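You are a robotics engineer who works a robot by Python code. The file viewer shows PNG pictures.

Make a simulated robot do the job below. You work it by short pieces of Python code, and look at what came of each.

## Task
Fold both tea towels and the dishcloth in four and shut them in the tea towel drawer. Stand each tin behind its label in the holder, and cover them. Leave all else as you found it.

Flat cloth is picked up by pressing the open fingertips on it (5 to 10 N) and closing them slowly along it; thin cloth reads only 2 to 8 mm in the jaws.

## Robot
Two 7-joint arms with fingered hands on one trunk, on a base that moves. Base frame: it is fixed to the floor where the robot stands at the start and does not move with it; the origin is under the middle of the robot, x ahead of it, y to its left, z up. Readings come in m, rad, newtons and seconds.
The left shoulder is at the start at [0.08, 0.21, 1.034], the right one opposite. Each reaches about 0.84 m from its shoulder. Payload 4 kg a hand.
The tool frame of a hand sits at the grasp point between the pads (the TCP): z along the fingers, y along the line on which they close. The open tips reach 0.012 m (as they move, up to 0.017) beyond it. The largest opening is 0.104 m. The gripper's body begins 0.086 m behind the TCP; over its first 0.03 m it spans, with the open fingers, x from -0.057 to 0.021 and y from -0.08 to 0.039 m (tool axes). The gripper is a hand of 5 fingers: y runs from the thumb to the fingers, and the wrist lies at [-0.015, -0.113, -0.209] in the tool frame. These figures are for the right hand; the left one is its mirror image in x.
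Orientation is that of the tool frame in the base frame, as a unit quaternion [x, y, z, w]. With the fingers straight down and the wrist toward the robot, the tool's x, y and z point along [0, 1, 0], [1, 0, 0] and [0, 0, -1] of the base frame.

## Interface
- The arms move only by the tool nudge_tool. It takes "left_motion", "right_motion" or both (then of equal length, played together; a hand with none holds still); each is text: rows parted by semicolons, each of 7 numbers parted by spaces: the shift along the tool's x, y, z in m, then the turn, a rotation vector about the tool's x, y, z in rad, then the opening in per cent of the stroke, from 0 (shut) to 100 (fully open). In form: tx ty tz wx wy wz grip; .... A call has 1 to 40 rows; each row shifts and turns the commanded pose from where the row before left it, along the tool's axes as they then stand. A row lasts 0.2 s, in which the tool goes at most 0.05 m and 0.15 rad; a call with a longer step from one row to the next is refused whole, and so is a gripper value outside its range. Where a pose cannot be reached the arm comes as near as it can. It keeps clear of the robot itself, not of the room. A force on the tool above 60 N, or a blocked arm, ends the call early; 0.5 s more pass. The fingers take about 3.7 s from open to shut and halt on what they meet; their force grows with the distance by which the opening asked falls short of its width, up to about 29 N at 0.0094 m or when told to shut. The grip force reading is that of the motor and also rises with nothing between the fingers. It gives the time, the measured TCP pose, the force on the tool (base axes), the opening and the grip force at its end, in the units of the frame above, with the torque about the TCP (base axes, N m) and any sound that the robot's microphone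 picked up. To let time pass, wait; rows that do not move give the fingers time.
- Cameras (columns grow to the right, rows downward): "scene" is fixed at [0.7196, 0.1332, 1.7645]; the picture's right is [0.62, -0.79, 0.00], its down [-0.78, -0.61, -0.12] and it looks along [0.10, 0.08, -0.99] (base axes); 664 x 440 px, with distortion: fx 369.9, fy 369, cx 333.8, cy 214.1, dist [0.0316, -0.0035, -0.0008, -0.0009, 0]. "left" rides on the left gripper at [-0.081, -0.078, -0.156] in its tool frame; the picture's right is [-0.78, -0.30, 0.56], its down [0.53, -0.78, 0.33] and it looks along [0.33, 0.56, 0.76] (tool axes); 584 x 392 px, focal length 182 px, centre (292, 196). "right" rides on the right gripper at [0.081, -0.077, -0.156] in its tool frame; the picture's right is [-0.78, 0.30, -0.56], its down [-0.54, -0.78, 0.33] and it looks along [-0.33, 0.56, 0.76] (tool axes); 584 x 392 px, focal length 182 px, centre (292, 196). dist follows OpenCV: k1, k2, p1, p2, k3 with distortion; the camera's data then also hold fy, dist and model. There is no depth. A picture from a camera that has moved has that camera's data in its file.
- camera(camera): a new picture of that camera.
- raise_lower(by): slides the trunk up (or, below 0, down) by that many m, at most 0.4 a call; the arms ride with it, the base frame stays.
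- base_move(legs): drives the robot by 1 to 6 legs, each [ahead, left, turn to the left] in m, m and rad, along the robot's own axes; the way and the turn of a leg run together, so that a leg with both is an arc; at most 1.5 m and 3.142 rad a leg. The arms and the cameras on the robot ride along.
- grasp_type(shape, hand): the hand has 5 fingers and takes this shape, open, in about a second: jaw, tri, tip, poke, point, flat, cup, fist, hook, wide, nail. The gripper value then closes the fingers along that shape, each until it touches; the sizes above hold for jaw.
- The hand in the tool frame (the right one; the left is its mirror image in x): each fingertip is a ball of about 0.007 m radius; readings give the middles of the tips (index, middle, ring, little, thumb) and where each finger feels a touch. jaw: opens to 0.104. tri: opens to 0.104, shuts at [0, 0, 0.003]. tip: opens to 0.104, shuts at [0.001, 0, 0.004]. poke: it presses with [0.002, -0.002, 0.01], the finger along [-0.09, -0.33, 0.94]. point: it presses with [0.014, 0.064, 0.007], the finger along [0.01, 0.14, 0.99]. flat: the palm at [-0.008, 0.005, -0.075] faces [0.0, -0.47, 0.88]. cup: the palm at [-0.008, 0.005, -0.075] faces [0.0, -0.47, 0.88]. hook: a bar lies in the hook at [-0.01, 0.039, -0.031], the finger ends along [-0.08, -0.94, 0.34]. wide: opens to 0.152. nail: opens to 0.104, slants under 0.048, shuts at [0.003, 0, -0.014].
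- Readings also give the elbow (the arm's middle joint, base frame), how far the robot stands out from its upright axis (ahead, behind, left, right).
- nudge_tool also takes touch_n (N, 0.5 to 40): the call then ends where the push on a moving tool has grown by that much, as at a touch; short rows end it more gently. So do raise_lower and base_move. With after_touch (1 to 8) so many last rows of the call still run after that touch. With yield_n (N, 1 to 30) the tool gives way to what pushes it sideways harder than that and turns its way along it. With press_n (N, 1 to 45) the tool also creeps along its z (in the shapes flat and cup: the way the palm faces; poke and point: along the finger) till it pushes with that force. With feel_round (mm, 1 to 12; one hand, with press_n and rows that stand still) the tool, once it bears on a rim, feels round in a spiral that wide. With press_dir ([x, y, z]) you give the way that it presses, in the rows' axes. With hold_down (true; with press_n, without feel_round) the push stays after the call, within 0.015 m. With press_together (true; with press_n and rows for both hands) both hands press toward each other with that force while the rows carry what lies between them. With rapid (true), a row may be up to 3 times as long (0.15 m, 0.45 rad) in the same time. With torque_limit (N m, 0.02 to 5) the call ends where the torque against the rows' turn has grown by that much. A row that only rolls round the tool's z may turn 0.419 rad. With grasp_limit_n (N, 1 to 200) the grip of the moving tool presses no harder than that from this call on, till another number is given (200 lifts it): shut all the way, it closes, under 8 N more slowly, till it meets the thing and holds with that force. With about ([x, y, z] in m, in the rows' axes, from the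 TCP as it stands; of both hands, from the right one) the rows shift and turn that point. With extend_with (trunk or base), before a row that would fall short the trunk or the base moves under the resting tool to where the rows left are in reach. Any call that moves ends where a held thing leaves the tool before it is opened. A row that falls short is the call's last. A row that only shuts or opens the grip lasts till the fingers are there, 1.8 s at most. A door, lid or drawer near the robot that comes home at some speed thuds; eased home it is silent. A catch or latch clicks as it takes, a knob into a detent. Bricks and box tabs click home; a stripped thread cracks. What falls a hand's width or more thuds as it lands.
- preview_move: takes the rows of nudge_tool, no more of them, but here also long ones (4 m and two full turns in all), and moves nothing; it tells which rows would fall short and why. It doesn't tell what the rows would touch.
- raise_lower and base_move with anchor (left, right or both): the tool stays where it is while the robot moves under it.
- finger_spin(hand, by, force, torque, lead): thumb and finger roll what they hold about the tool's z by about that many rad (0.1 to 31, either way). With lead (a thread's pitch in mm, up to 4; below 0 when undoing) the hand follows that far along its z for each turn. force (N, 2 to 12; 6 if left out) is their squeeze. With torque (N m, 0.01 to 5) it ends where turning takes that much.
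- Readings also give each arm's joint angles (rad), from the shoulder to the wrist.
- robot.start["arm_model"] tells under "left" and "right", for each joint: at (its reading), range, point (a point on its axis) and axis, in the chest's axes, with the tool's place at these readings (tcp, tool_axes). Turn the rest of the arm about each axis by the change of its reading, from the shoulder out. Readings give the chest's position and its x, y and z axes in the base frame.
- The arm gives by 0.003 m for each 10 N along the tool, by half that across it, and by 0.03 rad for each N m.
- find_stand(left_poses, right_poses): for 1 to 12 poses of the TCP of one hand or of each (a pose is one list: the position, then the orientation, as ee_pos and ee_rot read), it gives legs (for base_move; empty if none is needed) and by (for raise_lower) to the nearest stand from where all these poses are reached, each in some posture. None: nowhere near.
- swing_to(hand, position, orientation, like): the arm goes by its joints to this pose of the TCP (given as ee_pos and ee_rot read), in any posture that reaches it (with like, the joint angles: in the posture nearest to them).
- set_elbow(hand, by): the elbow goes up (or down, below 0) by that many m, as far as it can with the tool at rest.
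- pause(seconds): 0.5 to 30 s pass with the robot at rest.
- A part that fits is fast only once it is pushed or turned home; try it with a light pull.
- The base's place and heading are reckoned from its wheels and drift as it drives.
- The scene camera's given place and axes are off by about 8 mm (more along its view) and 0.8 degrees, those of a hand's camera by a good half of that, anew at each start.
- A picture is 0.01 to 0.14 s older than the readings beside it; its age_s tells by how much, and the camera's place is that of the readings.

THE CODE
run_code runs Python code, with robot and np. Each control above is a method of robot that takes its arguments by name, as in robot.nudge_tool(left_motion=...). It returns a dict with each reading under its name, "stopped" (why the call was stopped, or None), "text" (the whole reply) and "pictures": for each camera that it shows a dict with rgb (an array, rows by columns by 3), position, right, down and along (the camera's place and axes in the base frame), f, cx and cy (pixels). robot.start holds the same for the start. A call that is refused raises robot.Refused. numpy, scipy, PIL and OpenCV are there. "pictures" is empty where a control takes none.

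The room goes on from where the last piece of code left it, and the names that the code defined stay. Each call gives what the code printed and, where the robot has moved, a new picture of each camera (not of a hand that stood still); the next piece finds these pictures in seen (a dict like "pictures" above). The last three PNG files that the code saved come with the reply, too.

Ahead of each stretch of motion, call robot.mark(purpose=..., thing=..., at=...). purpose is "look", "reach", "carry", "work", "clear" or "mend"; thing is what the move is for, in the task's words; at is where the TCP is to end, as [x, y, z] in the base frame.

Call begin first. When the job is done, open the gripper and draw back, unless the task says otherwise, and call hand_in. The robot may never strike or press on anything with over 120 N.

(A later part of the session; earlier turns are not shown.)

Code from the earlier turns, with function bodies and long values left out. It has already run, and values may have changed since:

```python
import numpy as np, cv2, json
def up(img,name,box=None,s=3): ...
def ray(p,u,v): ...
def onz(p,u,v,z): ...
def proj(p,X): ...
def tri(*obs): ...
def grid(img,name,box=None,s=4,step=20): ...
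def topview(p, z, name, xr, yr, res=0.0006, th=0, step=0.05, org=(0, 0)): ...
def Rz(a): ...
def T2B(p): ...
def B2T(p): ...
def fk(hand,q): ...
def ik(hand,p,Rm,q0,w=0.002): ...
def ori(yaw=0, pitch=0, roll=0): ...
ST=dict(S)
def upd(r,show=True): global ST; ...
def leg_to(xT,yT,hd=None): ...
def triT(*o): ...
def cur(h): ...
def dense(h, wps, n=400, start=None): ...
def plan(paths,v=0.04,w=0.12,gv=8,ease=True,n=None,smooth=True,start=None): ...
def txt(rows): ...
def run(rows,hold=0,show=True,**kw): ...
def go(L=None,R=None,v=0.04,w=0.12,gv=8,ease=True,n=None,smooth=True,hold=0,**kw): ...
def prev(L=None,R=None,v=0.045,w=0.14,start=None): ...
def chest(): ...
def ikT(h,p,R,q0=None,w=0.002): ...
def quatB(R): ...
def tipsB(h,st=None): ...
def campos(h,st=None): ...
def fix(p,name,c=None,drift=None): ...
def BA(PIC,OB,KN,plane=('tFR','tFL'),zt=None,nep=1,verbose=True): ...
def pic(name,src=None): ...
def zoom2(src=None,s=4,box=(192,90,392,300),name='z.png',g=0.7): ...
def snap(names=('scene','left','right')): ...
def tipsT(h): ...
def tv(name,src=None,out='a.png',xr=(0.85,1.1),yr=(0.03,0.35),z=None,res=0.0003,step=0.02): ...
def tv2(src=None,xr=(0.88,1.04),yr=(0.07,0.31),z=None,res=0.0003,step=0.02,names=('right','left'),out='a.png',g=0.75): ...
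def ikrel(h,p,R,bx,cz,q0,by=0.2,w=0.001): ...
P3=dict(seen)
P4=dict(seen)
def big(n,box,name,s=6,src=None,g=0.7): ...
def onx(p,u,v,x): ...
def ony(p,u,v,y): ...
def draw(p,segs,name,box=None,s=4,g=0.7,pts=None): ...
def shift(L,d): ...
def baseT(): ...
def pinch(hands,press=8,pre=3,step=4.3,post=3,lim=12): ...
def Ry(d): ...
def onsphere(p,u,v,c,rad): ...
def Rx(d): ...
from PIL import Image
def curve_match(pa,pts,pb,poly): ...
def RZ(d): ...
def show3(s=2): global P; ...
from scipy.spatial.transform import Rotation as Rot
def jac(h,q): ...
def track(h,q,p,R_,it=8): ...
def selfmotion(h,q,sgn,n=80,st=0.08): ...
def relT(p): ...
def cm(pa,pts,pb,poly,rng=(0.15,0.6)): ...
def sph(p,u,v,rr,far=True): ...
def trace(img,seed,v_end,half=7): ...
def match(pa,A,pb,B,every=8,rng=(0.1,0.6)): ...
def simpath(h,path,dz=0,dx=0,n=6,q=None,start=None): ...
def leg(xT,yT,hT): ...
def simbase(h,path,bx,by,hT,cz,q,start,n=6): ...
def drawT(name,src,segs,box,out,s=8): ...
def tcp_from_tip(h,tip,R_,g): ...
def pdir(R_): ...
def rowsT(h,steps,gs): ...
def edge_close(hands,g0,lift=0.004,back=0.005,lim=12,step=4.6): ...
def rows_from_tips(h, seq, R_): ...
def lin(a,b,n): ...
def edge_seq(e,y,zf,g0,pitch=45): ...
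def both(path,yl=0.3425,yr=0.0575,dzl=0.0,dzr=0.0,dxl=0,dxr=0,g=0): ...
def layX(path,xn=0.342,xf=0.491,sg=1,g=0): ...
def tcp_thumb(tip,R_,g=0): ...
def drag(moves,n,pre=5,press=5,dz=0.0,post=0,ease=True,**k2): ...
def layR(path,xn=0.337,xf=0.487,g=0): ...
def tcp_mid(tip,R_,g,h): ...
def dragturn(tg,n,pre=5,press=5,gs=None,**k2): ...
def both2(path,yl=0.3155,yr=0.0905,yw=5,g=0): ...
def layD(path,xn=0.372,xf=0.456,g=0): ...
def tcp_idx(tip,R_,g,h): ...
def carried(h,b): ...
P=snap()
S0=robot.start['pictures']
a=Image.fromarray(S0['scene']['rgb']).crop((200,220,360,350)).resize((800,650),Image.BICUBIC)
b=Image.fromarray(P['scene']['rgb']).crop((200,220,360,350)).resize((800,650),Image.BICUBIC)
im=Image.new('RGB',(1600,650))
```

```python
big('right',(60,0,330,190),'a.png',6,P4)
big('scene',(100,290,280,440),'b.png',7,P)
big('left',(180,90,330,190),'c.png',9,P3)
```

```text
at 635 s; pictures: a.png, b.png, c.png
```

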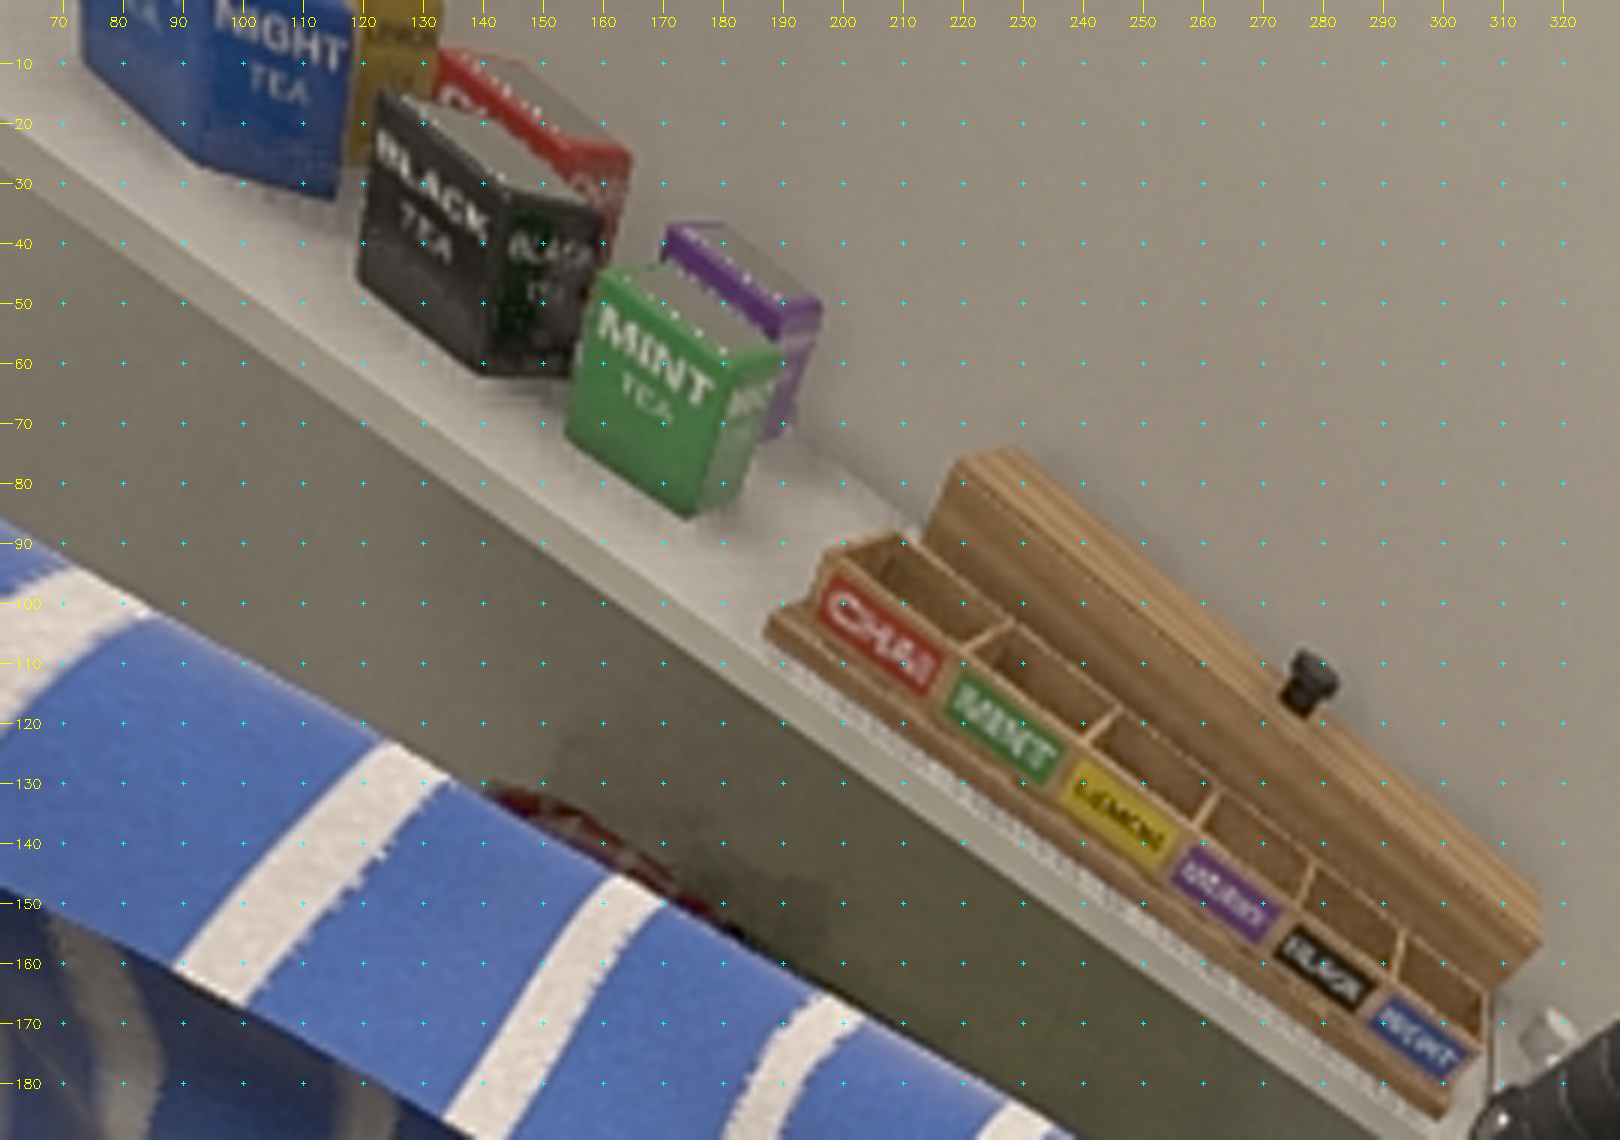

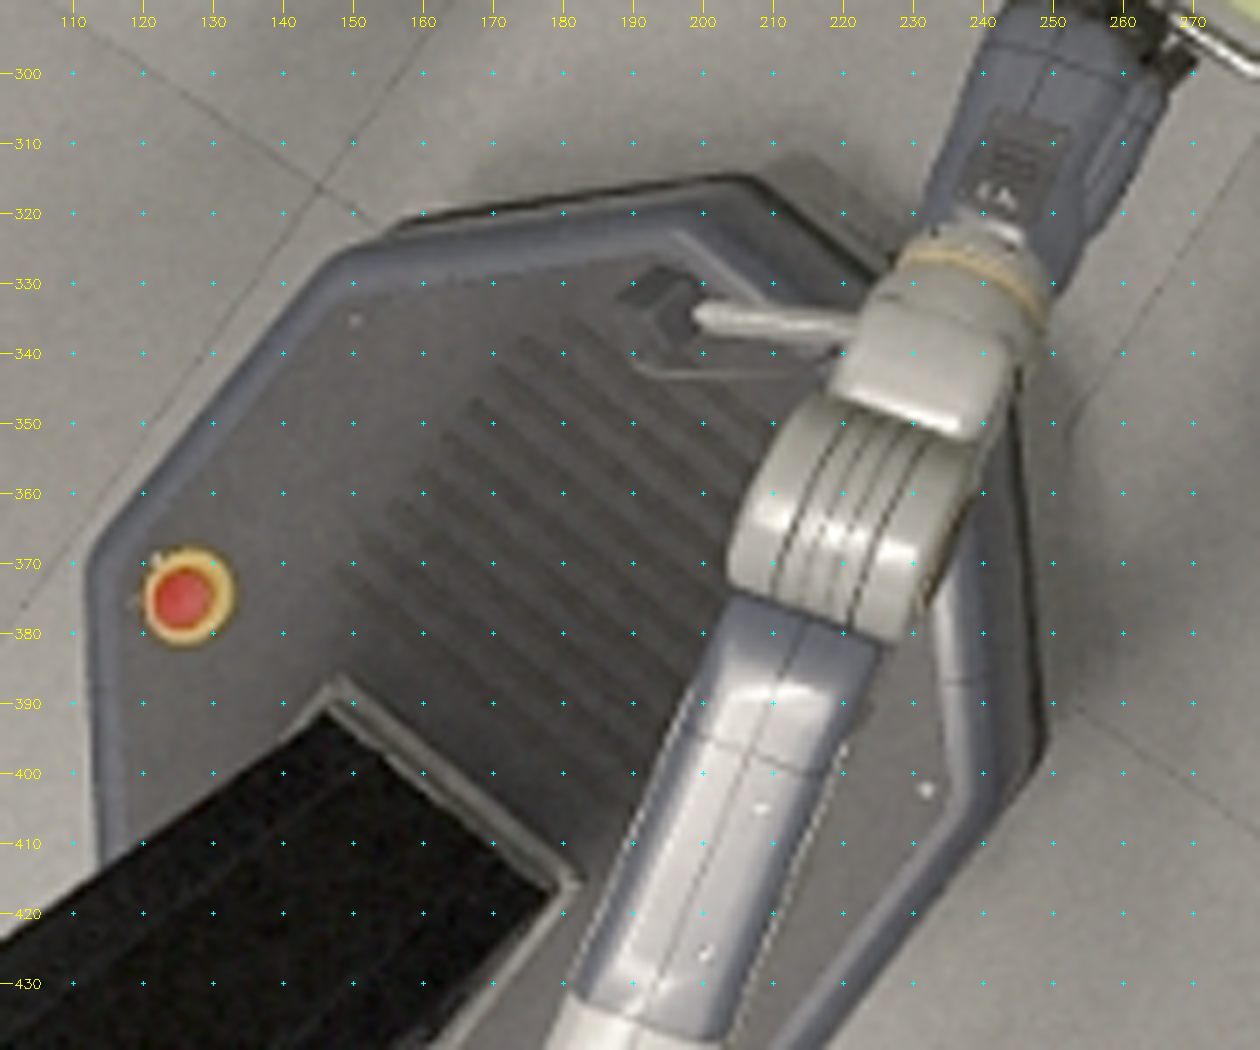

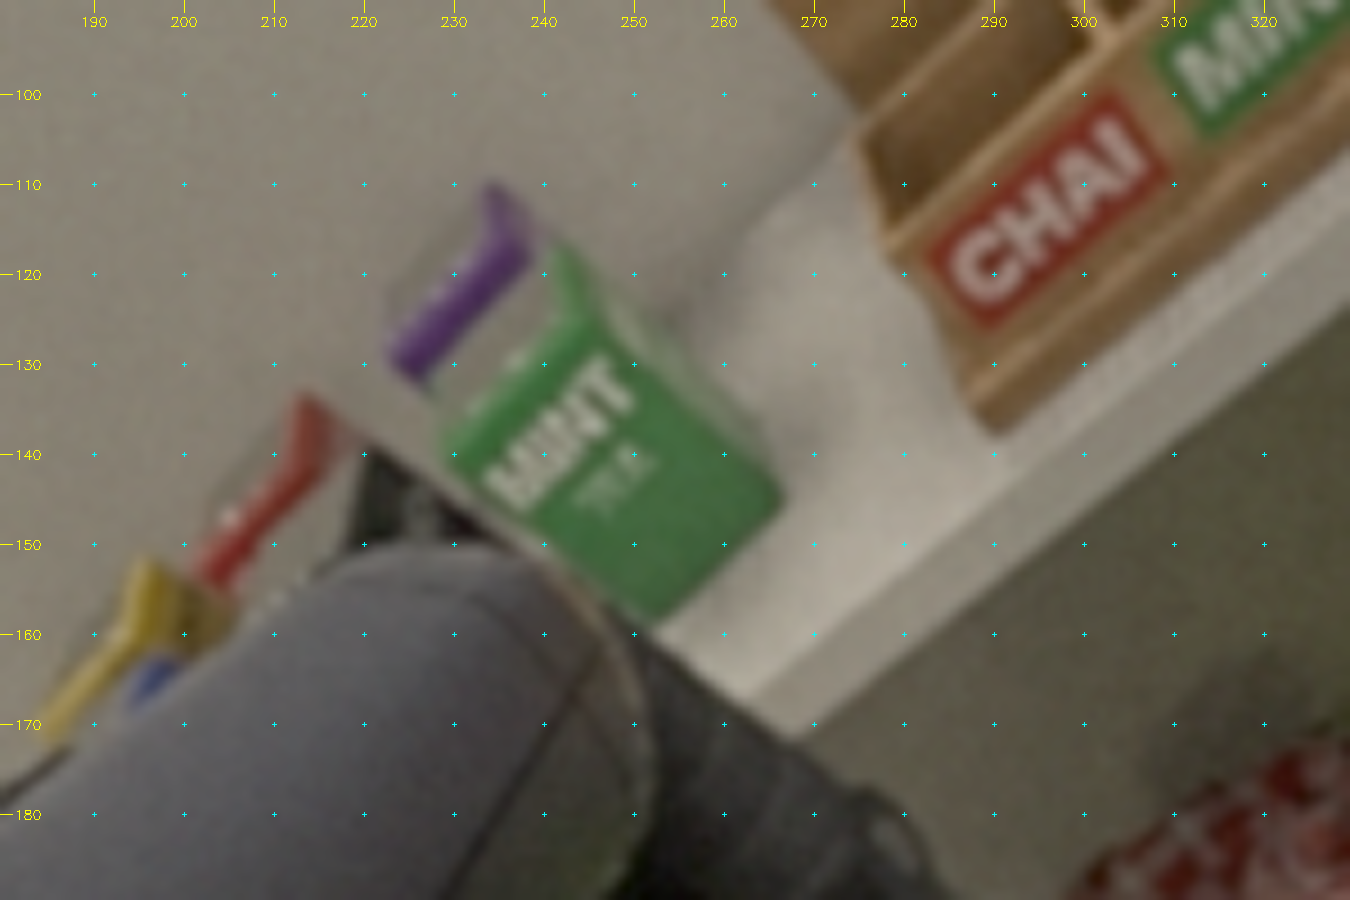

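```python
sc=pic('scene',P); r4=pic('right',P4); l3=pic('left',P3); r3=pic('right',P3)
np.set_printoptions(precision=4,suppress=True)
def T3(n,*o):
    X,e=triT(*o);print(n,X,np.round(e,4));return X
T3('mint bot FR',(sc,277,48.5),(r4,174.5,85.5),(l3,266.5,145))
T3('mint bot FL',(sc,255,38.5),(r4,154,72),(l3,252,159))
T3('mint top FR',(sc,269,23),(r4,180.5,60.5),(l3,244.5,125))
T3('holder top FL',(sc,294.5,70),(r4,196.5,91.5),(l3,278,117.5))
T3('holder top BL',(sc,313,42),(r4,209,88),(l3,274.5,104))
T3('holder top FR',(sc,467.5,176),(r4,305.5,175))
T3('holder top BR',(sc,485,148),(r4,308.5,165))
T3('cover top FL',(sc,323,16),(r4,219,76.5))
T3('cover top FR',(sc,512,128),(r4,316.5,156))
T3('cover bot FR',(sc,491.5,143),(r4,308.5,164.5))
T3('knob top',(sc,429.5,46.5),(r4,278.5,110.5))
T3('berry top FR',(r4,190,52),(l3,237,118))
for n,uv in dict(a=(206,315),b=(156,322),c=(249,396),d=(244,342)).items():
    X=B2T(onz(sc,*uv,0.06)); (bx,by),h=baseT(); print(n,RZ(-h)@(X-[bx,by,0]))
for n,uv in dict(a=(197,322),b=(147,326),c=(112,367),d=(238,405),col1=(147,386),col2=(182,416)).items():
    X=B2T(onz(sc,*uv,0.25)); (bx,by),h=baseT(); print(n,RZ(-h)@(X-[bx,by,0]))
for n,uv in dict(blackFR=(140,62),blackFL=(119,46),blackBR=(156,62),nightFR=(93,26.5),nightBR=(115,33),nightFL=(73,10),berryBR=(191,71),mintBR=(182,82),wall=(200,79)).items():
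    print(n,B2T(onz(r4,*uv,1.056)))
```

```text
mint bot FR [1.0193 0.3965 1.0615] [0.0004 0.0003 0.0002]
mint bot FL [1.0134 0.4464 1.0612] [0.0005 0.0005 0.0006]
mint top FR [1.0252 0.4017 1.1279] [0.003  0.0012 0.0033]
holder top FL [0.9829 0.3269 1.1059] [0.0013 0.0025 0.0017]
holder top BL [1.0469 0.3247 1.1074] [0.0008 0.0015 0.0017]
holder top FR [ 0.9822 -0.0483  1.1009] [0.0009 0.0009]
holder top BR [ 1.0384 -0.0488  1.1115] [0.001 0.001]
cover top FL [1.0836 0.3247 1.1382] [0. 0.]
cover top FR [ 1.0806 -0.063   1.14  ] [0.0009 0.0009]
cover bot FR [ 1.0556 -0.0543  1.1057] [0.0002 0.0002]
knob top [1.1179 0.132  1.1651] [0.0019 0.0019]
berry top FR [1.1477 0.4399 1.1165] [0.0017 0.0017]
a [0.2155 0.1124 0.06  ]
b [0.0558 0.2678 0.06  ]
c [ 0.0704 -0.2605  0.06  ]
d [ 0.2306 -0.0969  0.06  ]
a [0.2365 0.0887 0.25  ]
b [0.104 0.234 0.25 ]
c [-0.0943  0.2365  0.25  ]
d [ 0.0989 -0.2407  0.25  ]
col1 [-0.064   0.0822  0.25  ]
col2 [-0.0633 -0.097   0.25  ]
blackFR [1.021  0.4862 1.056 ]
blackFL [1.0237 0.5382 1.056 ]
blackBR [1.0781 0.4829 1.056 ]
nightFR [1.0256 0.5971 1.056 ]
nightBR [1.0691 0.5823 1.056 ]
nightFL [1.033  0.6446 1.056 ]
berryBR [1.1853 0.4373 1.056 ]
mintBR [1.0757 0.4059 1.056 ]
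wall [1.1788 0.4017 1.056 ]
at 635 s; pictures: none, as the robot has not moved
```

```python
L_=pic('left',P);R_c=pic('right',P)
print('leg feet', B2T(onz(L_,550/1.5,406/1.5,0)), B2T(onz(L_,540/1.5,250/1.5,0)), B2T(onz(R_c,(1085-876)/1.5,338/1.5,0)),B2T(onz(R_c,(1302-876)/1.5,415/1.5,0)),B2T(onz(R_c,(1256-876)/1.5,475/1.5,0)))
print(ori(-90,0,0).round(2))
def oriL(yaw,lean,pitch=0):
    # lean>0: left hand leans towards its index side (tool -x), turn about the closing axis
    return ori(yaw,pitch)@Rot.from_rotvec([0,np.radians(lean),0]).as_matrix()
print(oriL(-90,30).round(2))
Image.fromarray((255*(P['right']['rgb']/255.)**0.6).astype(np.uint8)).resize((1460,980),Image.BICUBIC).save('a.png')
Image.fromarray((255*(P['left']['rgb']/255.)**0.6).astype(np.uint8)).resize((1460,980),Image.BICUBIC).save('b.png')
```

```text
leg feet [0.596  0.5014 0.    ] [ 0.5874 -0.0604  0.    ] [0.5973 0.4749 0.    ] [ 0.7949 -0.1084  0.    ] [ 0.5856 -0.0564  0.    ]
[[ 1.  0.  0.]
 [ 0. -1.  0.]
 [ 0.  0. -1.]]
[[ 0.87  0.    0.5 ]
 [ 0.   -1.    0.  ]
 [ 0.5   0.   -0.87]]
at 635 s; pictures: a.png, b.png
```

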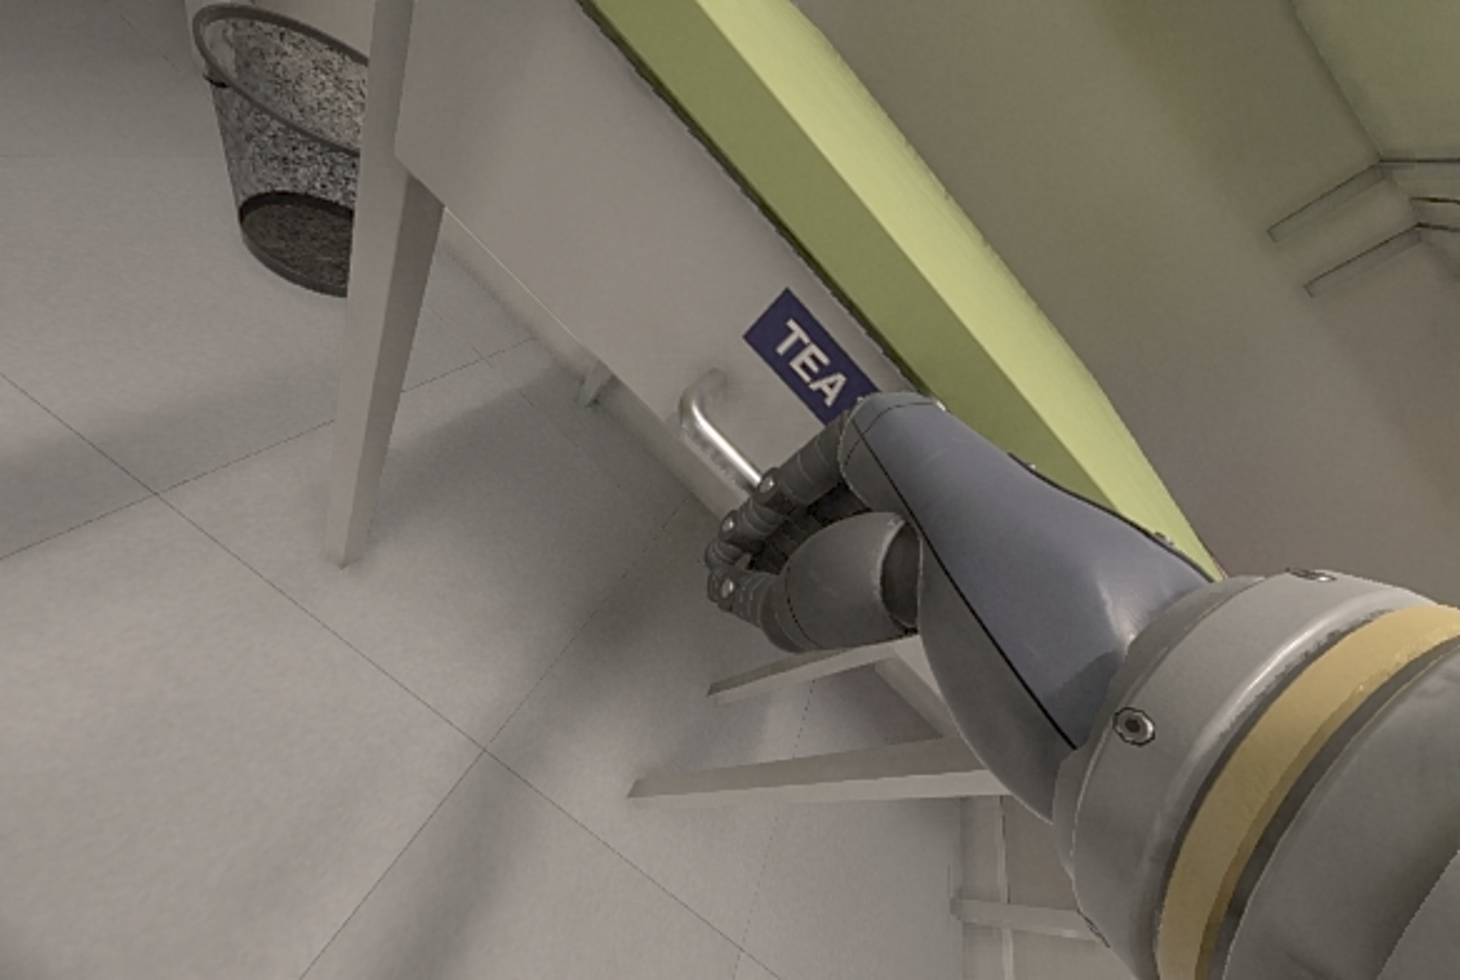

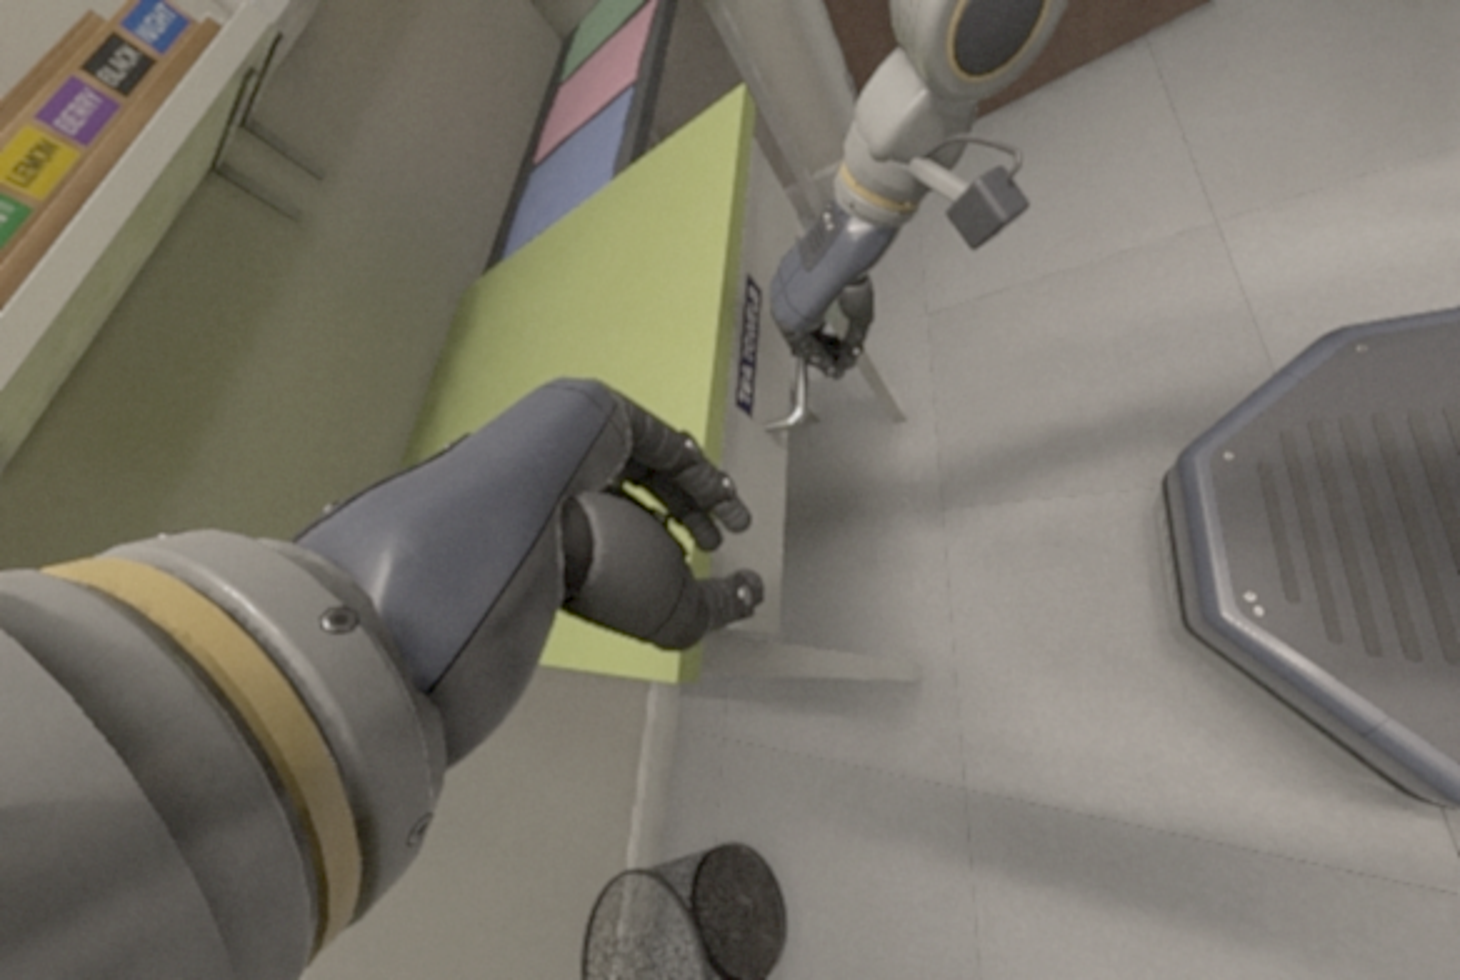

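```python
def simfull(h,path,b,cz,q0=None,start=None,n=8,show=True):
    # carry the present arm pose to the stand b, then track the path
    p,R_=carried(h,b); p=p+[0,0,cz-ST['chest position'][2]]
    if start is not None: p,R_=start
    q=np.array(ST[h+'_joint angles']) if q0 is None else np.array(q0)
    Q=simbase(h,path,b[0],b[1],b[2],cz,q,(p,R_),n)
    Rb=RZ(b[2]); c=np.array([b[0],b[1],cz]); res=[]
    for (pp,RR,*_),qq in zip(path,Q[1:]):
        t,Rt,pts=fk(h,qq); el=Rb@pts[3]+c; e=np.linalg.norm(Rb@t+c-pp)
        res.append((qq,el,e))
        if show: print(np.round(pp,3),qq,'elb',el.round(2),'err %.3f'%e)
    return res
job=[((0.95,0.63,1.25),ori(0,0)),((1.05,0.62,1.115),ori(-10,0)),((1.02,0.55,1.22),ori(0,0)),((1.013,-0.02,1.22),ori(0,0)),((1.013,-0.02,1.125),ori(0,0)),((1.013,0.1,1.2),ori(0,0)),
((1.047,0.42,1.115),ori(0,0)),((1.013,0.23,1.125),ori(0,0)),((1.1,0.46,1.2),oriL(-90,30)),((1.15,0.46,1.115),oriL(-90,30)),((1.08,0.4,1.22),oriL(-60,30)),((1.013,0.105,1.125),oriL(0,30)),((1.1,0.6,1.22),oriL(-90,30)),((1.15,0.64,1.115),oriL(-90,30)),((1.08,0.5,1.22),oriL(-60,30)),((1.013,0.17,1.125),oriL(0,30)),((1.118,0.132,1.155),ori(-30,0)),((1.118,0.132,1.26),ori(-30,0)),((1.013,0.139,1.26),ori(-30,0))]
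for b,cz in(((0.36,0.215,-45),1.40),((0.36,0.215,-30),1.40),((0.36,0.215,-45),1.30)):
    print(b,cz); simfull('left',job,b,cz)
```

```text
(0.36, 0.215, -45) 1.4
[0.95 0.63 1.25] [ 1.54  1.03  0.22  1.37  0.33 -1.95 -0.71] elb [0.75 0.47 1.23] err 0.002
[1.05  0.62  1.115] [ 1.45  0.97  0.18  0.93  0.37 -1.5  -0.92] elb [0.75 0.45 1.22] err 0.005
[1.02 0.55 1.22] [ 1.33  0.94  0.16  1.41  0.26 -1.81 -0.54] elb [0.76 0.42 1.21] err 0.003
[ 1.013 -0.02   1.22 ] [ 0.2   1.02 -0.27  1.27 -0.22 -1.79  0.69] elb [0.77 0.18 1.23] err 0.004
[ 1.013 -0.02   1.125] [ 0.21  0.82 -0.29  1.25 -0.24 -1.59  0.77] elb [0.74 0.2  1.18] err 0.001
[1.013 0.1   1.2  ] [ 0.43  0.8  -0.23  1.61 -0.17 -1.83  0.47] elb [0.75 0.24 1.18] err 0.001
[1.047 0.42  1.115] [ 1.08  0.6   0.05  1.56  0.18 -1.54 -0.3 ] elb [0.71 0.35 1.14] err 0.003
[1.013 0.23  1.125] [ 0.71  0.49 -0.13  1.77 -0.06 -1.63  0.19] elb [0.69 0.3  1.13] err 0.003
[1.1  0.46 1.2 ] [ 1.36  1.09 -0.08  0.92  0.91 -1.81 -1.96] elb [0.78 0.45 1.24] err 0.002
[1.15  0.46  1.115] [ 1.3   1.15 -0.1   0.51  0.89 -1.54 -2.2 ] elb [0.79 0.44 1.26] err 0.005
[1.08 0.4  1.22] [ 1.23  0.83 -0.11  1.52  0.63 -1.68 -1.27] elb [0.75 0.4  1.18] err 0.003
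[1.013 0.105 1.125] [ 0.33  0.77 -0.43  1.29 -0.51 -1.81  0.45] elb [0.74 0.23 1.17] err 0.002
[1.1  0.6  1.22] [ 1.54  1.41 -0.1   0.35  0.93 -1.76 -2.26] elb [0.78 0.51 1.33] err 0.012
[1.15  0.64  1.115] [ 1.52  1.5  -0.13 -0.01  0.91 -1.62 -2.5 ] elb [0.78 0.51 1.36] err 0.084
[1.08 0.5  1.22] [ 1.35  2.37 -0.02 -1.57  1.21 -0.74 -2.72] elb [0.75 0.43 1.6 ] err 0.003
[1.013 0.17  1.125] [-0.63  1.67 -1.21 -1.75  4.2   0.46 -3.27] elb [0.63 0.01 1.42] err 0.003
[1.118 0.132 1.155] [ 0.41  2.2  -0.23 -1.44  4.36  0.34 -4.46] elb [0.8  0.22 1.56] err 0.001
[1.118 0.132 1.26 ] [ 0.26  2.37 -0.47 -1.42  4.14  0.56 -4.14] elb [0.76 0.2  1.6 ] err 0.001
[1.013 0.139 1.26 ] [ 0.22  2.68 -0.36 -1.91  4.26  0.33 -4.37] elb [0.69 0.23 1.66] err 0.001
(0.36, 0.215, -30) 1.4
[0.95 0.63 1.25] [ 1.21  0.99  0.1   1.45  0.37 -1.92 -0.55] elb [0.72 0.51 1.22] err 0.003
[1.05  0.62  1.115] [ 1.12  0.93  0.06  0.97  0.41 -1.45 -0.78] elb [0.72 0.48 1.21] err 0.004
[1.02 0.55 1.22] [ 1.01  0.93  0.03  1.42  0.28 -1.76 -0.38] elb [0.73 0.46 1.21] err 0.002
[ 1.013 -0.02   1.22 ] [-0.1   1.18 -0.34  0.95 -0.15 -1.64  0.79] elb [0.76 0.2  1.27] err 0.005
[ 1.013 -0.02   1.125] [-0.09  1.01 -0.37  0.92 -0.18 -1.47  0.87] elb [0.74 0.22 1.23] err 0.003
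[1.013 0.1   1.2  ] [ 0.14  0.93 -0.32  1.37 -0.12 -1.74  0.59] elb [0.75 0.28 1.21] err 0.001
[1.047 0.42  1.115] [ 0.79  0.65 -0.11  1.48  0.16 -1.48 -0.12] elb [0.69 0.4  1.15] err 0.003
[1.013 0.23  1.125] [ 0.43  0.61 -0.27  1.6  -0.06 -1.59  0.35] elb [0.69 0.35 1.14] err 0.003
[1.1  0.46 1.2 ] [ 1.04  1.11 -0.21  0.9   0.99 -1.69 -1.87] elb [0.76 0.49 1.25] err 0.004
[1.15  0.46  1.115] [ 0.96  1.19 -0.21  0.43  0.99 -1.43 -2.14] elb [0.78 0.47 1.27] err 0.002
[1.08 0.4  1.22] [ 0.94  0.88 -0.28  1.45  0.64 -1.55 -1.13] elb [0.73 0.45 1.2 ] err 0.002
[1.013 0.105 1.125] [ 0.01  0.96 -0.51  0.98 -0.39 -1.74  0.58] elb [0.74 0.25 1.21] err 0.002
[1.1  0.6  1.22] [ 1.2   1.4  -0.23  0.36  1.05 -1.69 -2.19] elb [0.76 0.54 1.33] err 0.012
[1.15  0.64  1.115] [ 1.16  1.51 -0.24 -0.05  1.04 -1.55 -2.46] elb [0.77 0.54 1.36] err 0.078
[1.08 0.5  1.22] [ 1.16  0.97 -0.32  1.29  0.82 -1.54 -1.32] elb [0.72 0.5  1.22] err 0.002
[1.013 0.17  1.125] [ 0.22  0.85 -0.62  1.22 -0.34 -1.77  0.5 ] elb [0.74 0.3  1.19] err 0.002
[1.118 0.132 1.155] [ 0.36  1.06 -0.31  0.92  0.35 -1.3  -0.09] elb [0.78 0.32 1.24] err 0.002
[1.118 0.132 1.26 ] [ 0.35  1.27 -0.29  0.9   0.38 -1.49 -0.07] elb [0.81 0.31 1.29] err 0.002
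[1.013 0.139 1.26 ] [ 0.37  1.04 -0.32  1.45  0.35 -1.78  0.08] elb [0.78 0.32 1.23] err 0.002
(0.36, 0.215, -45) 1.3
[0.95 0.63 1.25] [ 1.58  1.3   0.15  1.25  0.39 -2.08 -0.6 ] elb [0.76 0.51 1.2 ] err 0.003
[1.05  0.62  1.115] [ 1.48  1.14  0.1   0.96  0.41 -1.67 -0.8 ] elb [0.77 0.47 1.16] err 0.002
[1.02 0.55 1.22] [ 1.38  1.2   0.08  1.32  0.32 -1.97 -0.43] elb [0.79 0.46 1.17] err 0.001
[ 1.013 -0.02   1.22 ] [ 0.23  1.29 -0.34  1.18 -0.09 -1.95  0.68] elb [0.81 0.16 1.2 ] err 0.003
[ 1.013 -0.02   1.125] [ 0.26  1.05 -0.38  1.27 -0.13 -1.81  0.74] elb [0.78 0.19 1.14] err 0.004
[1.013 0.1   1.2  ] [ 0.48  1.1  -0.3   1.54 -0.04 -2.05  0.49] elb [0.81 0.23 1.15] err 0.002
[1.047 0.42  1.115] [ 1.15  0.84 -0.05  1.58  0.23 -1.79 -0.2 ] elb [0.76 0.38 1.09] err 0.002
[1.013 0.23  1.125] [ 0.78  0.79 -0.23  1.79  0.03 -1.93  0.24] elb [0.76 0.31 1.08] err 0.002
[1.1  0.46 1.2 ] [ 1.37  1.3  -0.11  0.87  1.   -1.91 -1.82] elb [0.8  0.47 1.2 ] err 0.003
[1.15  0.46  1.115] [ 1.32  1.28 -0.15  0.59  0.95 -1.68 -2.03] elb [0.8  0.45 1.2 ] err 0.002
[1.08 0.4  1.22] [ 1.26  1.11 -0.17  1.45  0.73 -1.82 -1.12] elb [0.79 0.43 1.15] err 0.003
[1.013 0.105 1.125] [ 0.42  1.02 -0.59  1.33 -0.32 -2.04  0.4 ] elb [0.8  0.23 1.13] err 0.002
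[1.1  0.6  1.22] [ 1.54  1.6  -0.16  0.29  1.02 -1.84 -2.14] elb [0.78 0.52 1.29] err 0.020
[1.15  0.64  1.115] [ 1.52  1.7  -0.2  -0.11  0.99 -1.71 -2.43] elb [0.78 0.51 1.32] err 0.080
[1.08 0.5  1.22] [ 1.2   2.54 -0.23 -1.5   1.11 -0.92 -2.46] elb [0.73 0.39 1.54] err 0.003
[1.013 0.17  1.125] [-0.53  2.19 -1.01 -1.79  3.14  0.42 -2.63] elb [0.64 0.07 1.47] err 0.003
[1.118 0.132 1.155] [ 0.69  2.4   0.2  -1.42  3.31  0.38 -3.6 ] elb [0.78 0.28 1.51] err 0.003
[1.118 0.132 1.26 ] [ 0.66  2.54  0.16 -1.28  3.29  0.66 -3.53] elb [0.75 0.28 1.54] err 0.004
[1.013 0.139 1.26 ] [ 0.69  2.88  0.2  -1.78  3.35  0.49 -3.55] elb [0.66 0.29 1.59] err 0.001
at 635 s; pictures: none, as the robot has not moved
```

```python
def oriR(yaw,lean=0,pitch=0):
    # lean>0: right hand leans towards its index side (tool +x)
    return ori(yaw,pitch)@Rot.from_rotvec([0,-np.radians(lean),0]).as_matrix()
print(oriR(90,30).round(2))
jobR=[((0.93,0.30,1.25),ori(0,0)),((1.047,0.42,1.115),ori(0,0)),((1.013,0.23,1.125),ori(0,0)),((1.05,0.62,1.115),ori(-10,0)),((1.02,0.55,1.22),ori(0,0)),((1.013,-0.02,1.22),ori(0,0)),((1.013,-0.02,1.125),ori(0,0)),((1.013,0.1,1.2),ori(0,0)),
((1.1,0.46,1.2),oriR(90,30)),((1.15,0.46,1.115),oriR(90,30)),((1.08,0.4,1.22),oriR(60,30)),((1.013,0.105,1.125),oriR(0,30)),((1.1,0.6,1.22),oriR(90,30)),((1.15,0.64,1.115),oriR(90,30)),((1.08,0.5,1.22),oriR(60,30)),((1.013,0.17,1.125),oriR(0,30)),((1.118,0.132,1.155),ori(0,0)),((1.118,0.132,1.26),ori(0,0)),((1.013,0.139,1.26),ori(0,0))]
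for b,cz in(((0.37,0.23,45),1.42),((0.37,0.23,60),1.42)):
    print(b,cz); simfull('right',[((0.75,0.45,1.1),ori(b[2],0))]+jobR,b,cz)
```

```text
[[-0.87  0.    0.5 ]
 [ 0.    1.   -0.  ]
 [-0.5   0.   -0.87]]
(0.37, 0.23, 45) 1.42
[0.75 0.45 1.1 ] [-0.04  0.12 -0.33  2.08 -0.18 -1.58  0.31] elb [0.59 0.14 1.12] err 0.004
[0.93 0.3  1.25] [ 0.28  0.7  -0.06  2.02 -0.34 -2.12  0.29] elb [0.73 0.22 1.18] err 0.002
[1.047 0.42  1.115] [ 0.19  0.72 -0.07  1.28 -0.34 -1.47  0.61] elb [0.73 0.24 1.18] err 0.003
[1.013 0.23  1.125] [ 0.5   0.43  0.06  1.79 -0.16 -1.58  0.17] elb [0.68 0.17 1.14] err 0.003
[1.05  0.62  1.115] [-0.14  1.43 -0.14 -0.04 -0.49 -1.14  1.29] elb [0.75 0.37 1.36] err 0.015
[1.02 0.55 1.22] [-0.2   2.18 -0.19 -1.19 -0.58 -0.66  1.32] elb [0.72 0.35 1.58] err 0.004
[ 1.013 -0.02   1.22 ] [ 0.77  2.48 -0.62 -1.96 -1.46  0.58  1.27] elb [0.77 0.13 1.65] err 0.004
[ 1.013 -0.02   1.125] [ 0.82  2.2  -0.54 -1.92 -1.06  0.66  0.93] elb [0.83 0.12 1.58] err 0.003
[1.013 0.1   1.2  ] [ 0.51  2.54 -0.5  -2.12 -1.01  0.36  1.04] elb [0.75 0.18 1.66] err 0.001
[1.1  0.46 1.2 ] [ 0.06  2.16 -0.42 -1.41 -1.46  0.6   0.59] elb [0.77 0.3  1.57] err 0.003
[1.15  0.46  1.115] [ 0.17  1.84 -0.4  -1.05 -1.46  0.61  0.63] elb [0.82 0.3  1.48] err 0.002
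[1.08 0.4  1.22] [-0.09  2.33 -0.47 -1.7  -0.95  0.22  0.46] elb [0.73 0.31 1.61] err 0.004
[1.013 0.105 1.125] [-0.16  1.96 -0.88 -2.05 -0.16  0.24  0.63] elb [0.75 0.36 1.52] err 0.003
[1.1  0.6  1.22] [ 0.51  2.04  0.7  -1.2  -1.23 -0.29 -0.13] elb [0.84 0.22 1.54] err 0.050
[1.15  0.64  1.115] [ 0.18  1.4   1.28 -0.14 -0.97 -0.62 -1.21] elb [0.81 0.32 1.36] err 0.036
[1.08 0.5  1.22] [-0.47  1.4   1.35  1.14 -1.05 -0.93 -1.15] elb [0.65 0.42 1.37] err 0.002
[1.013 0.17  1.125] [-0.49  1.13  1.59  1.71 -1.29 -0.82 -0.55] elb [0.63 0.4  1.29] err 0.001
[1.118 0.132 1.155] [ 0.12  1.41  1.58  1.4  -0.94 -1.08 -0.87] elb [0.8  0.33 1.37] err 0.002
[1.118 0.132 1.26 ] [ 0.13  1.6   1.43  1.4  -1.13 -1.24 -0.79] elb [0.8  0.33 1.43] err 0.001
[1.013 0.139 1.26 ] [-0.1   1.6   1.41  1.85 -1.11 -1.35 -0.99] elb [0.75 0.38 1.43] err 0.002
(0.37, 0.23, 60) 1.42
[0.75 0.45 1.1 ] [ 0.24 -0.09 -0.11  2.26  0.07 -1.53 -0.11] elb [0.56 0.16 1.12] err 0.000
[0.93 0.3  1.25] [ 0.56  0.65  0.1   2.17 -0.36 -2.17  0.08] elb [0.74 0.27 1.17] err 0.001
[1.047 0.42  1.115] [ 0.44  0.59  0.08  1.49 -0.36 -1.51  0.45] elb [0.71 0.28 1.16] err 0.004
[1.013 0.23  1.125] [ 0.76  0.37  0.26  1.89 -0.1  -1.59 -0.02] elb [0.68 0.22 1.13] err 0.003
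[1.05  0.62  1.115] [ 0.15  1.09 -0.01  0.61 -0.56 -1.39  1.09] elb [0.75 0.39 1.26] err 0.002
[1.02 0.55 1.22] [ 0.22  0.97 -0.    1.24 -0.47 -1.72  0.64] elb [0.75 0.37 1.23] err 0.002
[ 1.013 -0.02   1.22 ] [ 1.35  0.84  0.47  1.63  0.06 -1.9  -0.68] elb [0.8  0.14 1.21] err 0.002
[ 1.013 -0.02   1.125] [ 1.3   0.61  0.53  1.59  0.14 -1.65 -0.74] elb [0.75 0.16 1.16] err 0.003
[1.013 0.1   1.2  ] [ 1.05  0.65  0.42  1.86 -0.   -1.87 -0.42] elb [0.76 0.2  1.17] err 0.001
[1.1  0.46 1.2 ] [ 0.7   0.83 -0.01  1.34  0.44 -1.48 -1.27] elb [0.79 0.26 1.2 ] err 0.002
[1.15  0.46  1.115] [ 0.72  0.83  0.01  1.02  0.49 -1.21 -1.46] elb [0.79 0.26 1.2 ] err 0.002
[1.08 0.4  1.22] [ 0.64  0.73 -0.01  1.62  0.04 -1.55 -0.79] elb [0.76 0.27 1.18] err 0.002
[1.013 0.105 1.125] [ 0.87  0.31  0.19  1.87 -0.45 -1.45 -0.32] elb [0.66 0.21 1.13] err 0.002
[1.1  0.6  1.22] [ 0.48  1.06 -0.1   0.99  0.34 -1.27 -1.07] elb [0.81 0.33 1.26] err 0.003
[1.15  0.64  1.115] [ 0.44  1.2  -0.07  0.33  0.42 -0.79 -1.27] elb [0.82 0.35 1.29] err 0.004
[1.08 0.5  1.22] [ 0.51  0.85 -0.13  1.39 -0.05 -1.45 -0.57] elb [0.78 0.3  1.21] err 0.004
[1.013 0.17  1.125] [ 0.79  0.33  0.04  1.84 -0.56 -1.54 -0.13] elb [0.67 0.21 1.13] err 0.002
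[1.118 0.132 1.155] [ 1.03  0.73  0.3   1.45 -0.04 -1.53 -0.29] elb [0.78 0.2  1.18] err 0.003
[1.118 0.132 1.26 ] [ 1.05  0.98  0.27  1.45 -0.09 -1.78 -0.27] elb [0.83 0.2  1.24] err 0.002
[1.013 0.139 1.26 ] [ 1.03  0.81  0.29  1.89 -0.06 -2.04 -0.3 ] elb [0.8 0.2 1.2] err 0.002
at 635 s; pictures: none, as the robot has not moved
```

```python
pathR=[((0.455,0.205,0.645),ori(10,10),0),((0.415,0.12,0.76),ori(-12,12),0),((0.377,-0.019,0.874),ori(-41,15),0)]
r=prev(R=pathR)
if 'fall short' not in r['text']:
    robot.mark(purpose='clear',thing='tea towel drawer',at=[float(x) for x in T2B(pathR[-1][0])])
    r=go(R=pathR,v=0.04)
    print(carried('right',(0.37,0.22,67))[0],carried('left',(0.37,0.22,67))[0],leg(0.37,0.22,67))
```

```text
every row is in reach
right fingertips at the last pose, as now bent (base frame): [[0.394, 0.017, 0.87], [0.377, 0.007, 0.871], [0.369, -0.007, 0.873], [0.362, -0.022, 0.886], [0.382, 0.018, 0.868]]
t 637.8 stopped None
  left T [0.4797 0.4504 0.8187] F [-1.2 -0.7  0.9] gap 0.0158 gf 0.2 elb [0.2  0.59 0.85] q [ 0.4   0.54 -0.34  1.64  0.76 -1.75 -0.82]
  right T [ 0.3853 -0.02    0.8724] F [0.8 2.2 0.1] gap 0.0 gf 3.2 elb [0.06 0.11 0.82] q [ 0.22  0.18 -0.11  2.2  -0.35 -1.55  0.34]
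  >> ["right joints allow a turn about the tool's z of: [3.491, -4.363]"]
[0.8392 0.5086 0.8724] [0.4177 0.7378 0.8187] [0.3007657825056403, -0.3306949299701855, 1.2707817066349967]
at 638 s; pictures: scene, right
```

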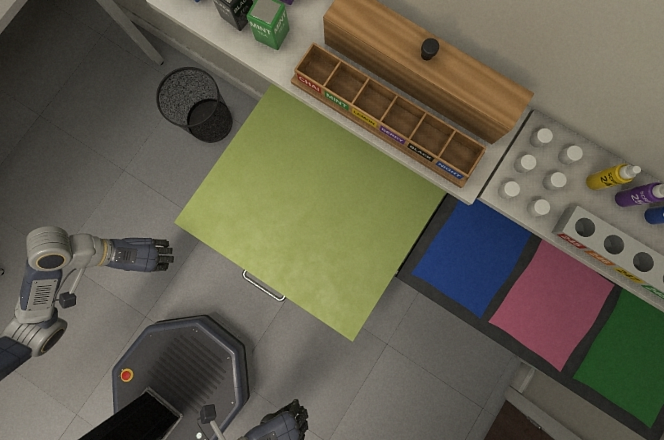

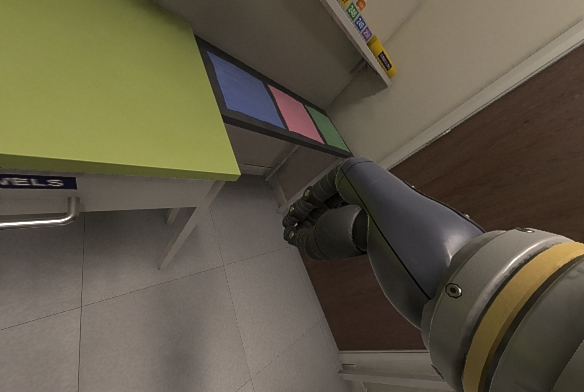

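```python
robot.mark(purpose='reach',thing='tins',at=[float(x) for x in T2B((0.834,0.508,1.19))])
r=upd(robot.raise_lower(by=0.32))
print(ST['chest position'])
r=upd(robot.base_move(legs=[leg(0.365,0.22,67)]))
print(baseT(),r['text'][-400:])
```

```text
t 642.3 stopped None
  left T [0.4805 0.4497 1.1379] F [-1.3  0.   0.4] gap 0.0158 gf 0.0 elb [0.2  0.59 1.17] q [ 0.4   0.54 -0.33  1.64  0.75 -1.75 -0.82]
  right T [ 0.3861 -0.0196  1.1912] F [ 1.   0.8 -0.5] gap 0.0 gf 3.1 elb [0.06 0.11 1.14] q [ 0.25  0.18 -0.14  2.2  -0.35 -1.55  0.34]
[-0.0539, 0.3376, 1.4354]
t 646.4 stopped None
  left T [0.4234 0.7271 1.1387] F [-1.   0.2  1.1] gap 0.0158 gf 0.1 elb [0.21 0.5  1.17] q [ 0.4   0.54 -0.33  1.64  0.75 -1.75 -0.82]
  right T [0.8451 0.4995 1.1923] F [-0.5  0.5  0.8] gap 0.0 gf 2.7 elb [0.63 0.23 1.14] q [ 0.25  0.18 -0.14  2.21 -0.35 -1.55  0.34]
(array([0.3792, 0.2085]), np.float64(66.72602839094499)) .0008, -0.0049, 0.0021]]
right_joint angles: [0.248, 0.176, -0.136, 2.206, -0.353, -1.548, 0.34]
right_elbow: [0.603, 0.28, 1.137]
trunk travel left (down, up): [-0.81, 0.03]
robot x, y, heading: [0.3593, 0.2412, 1.253]
stands out: [0.56, 0.27, 0.32, 0.37]
chest position: [0.36, 0.2458, 1.4353]
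chest axes: [[0.3092, 0.951, -0.0025], [-0.951, 0.3093, 0.0001], [0.0009, 0.0024, 1.0]]
cut short: leg 1
at 646 s; pictures: scene, right, left
```

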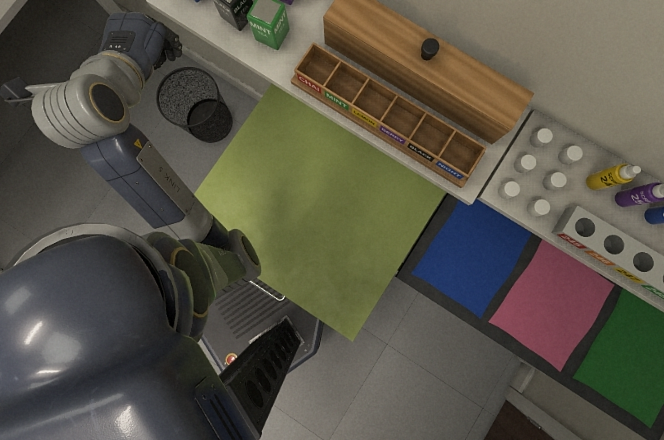

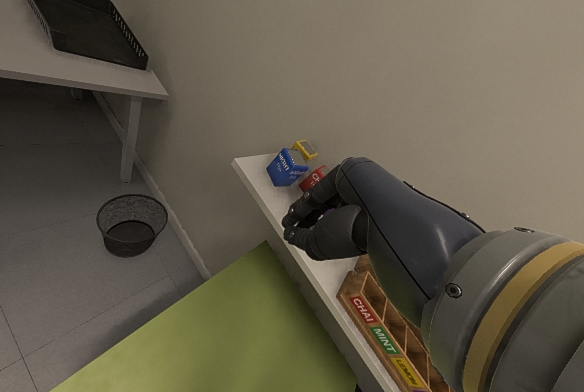

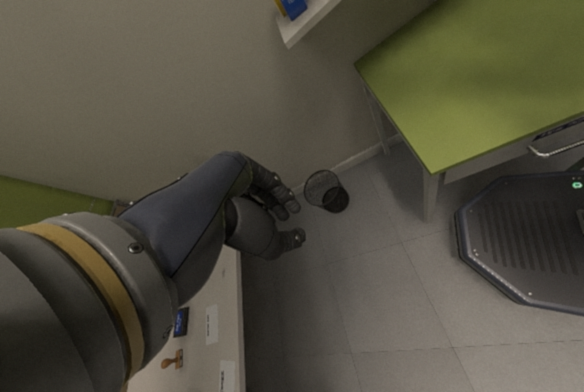

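```python
print(r['text']); print({k:v for k,v in r.items() if k not in('pictures','text') and not k.startswith(('left','right'))})
V1={k:seen[k] for k in seen}
big('left',(330,40,584,330),'a.png',4,V1,0.5)
big('scene',(170,230,400,420),'b.png',5,V1,0.6)
big('right',(210,110,480,392),'c.png',4,V1)
```

```text
t: 646.4
left_ee_pos: [0.3576, 0.7616, 1.1387]
left_ee_rot: [0.622, 0.783, -0.001, 0.001]
left_wrist_force: [-1.0, 0.1, 1.1]
left_torque: [-0.13, 0.01, -0.16]
left_finger_gap: 0.0158
left_finger_force: 0.1
left_shape: jaw
left_fingertips: [[-0.0062, 0.0143, 0.0039], [0.0111, 0.0154, 0.0039], [0.0279, 0.0155, 0.0005], [0.0428, 0.0173, -0.0123], [-0.0007, -0.0153, 0.0029]]
left_joint angles: [0.403, 0.539, -0.333, 1.644, 0.754, -1.751, -0.817]
left_elbow: [0.165, 0.52, 1.168]
right_ee_pos: [0.7977, 0.5722, 1.1923]
right_ee_rot: [0.435, 0.892, 0.113, 0.055]
right_wrist_force: [-0.5, 0.5, 0.8]
right_torque: [-0.28, -0.07, 0.0]
right_finger_gap: 0.0
right_finger_force: 2.7
right_shape: jaw
right_fingertips: [[0.0053, 0.0047, 0.0037], [-0.0097, 0.0029, 0.0032], [-0.0272, 0.0031, 0.0008], [-0.0432, 0.0044, -0.0122], [0.0008, -0.0049, 0.0021]]
right_joint angles: [0.248, 0.176, -0.136, 2.206, -0.353, -1.548, 0.34]
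right_elbow: [0.603, 0.28, 1.137]
trunk travel left (down, up): [-0.81, 0.03]
robot x, y, heading: [0.3593, 0.2412, 1.253]
stands out: [0.56, 0.27, 0.32, 0.37]
chest position: [0.36, 0.2458, 1.4353]
chest axes: [[0.3092, 0.951, -0.0025], [-0.951, 0.3093, 0.0001], [0.0009, 0.0024, 1.0]]
cut short: leg 1
{'stopped': None, 't': 646.4, 'trunk travel left (down, up)': [-0.81, 0.03], 'robot x, y, heading': [0.3593, 0.2412, 1.253], 'stands out': [0.56, 0.27, 0.32, 0.37], 'chest position': [0.36, 0.2458, 1.4353], 'chest axes': [[0.3092, 0.951, -0.0025], [-0.951, 0.3093, 0.0001], [0.0009, 0.0024, 1.0]], 'cut short': 'leg 1'}
at 646 s; pictures: a.png, b.png, c.png
```

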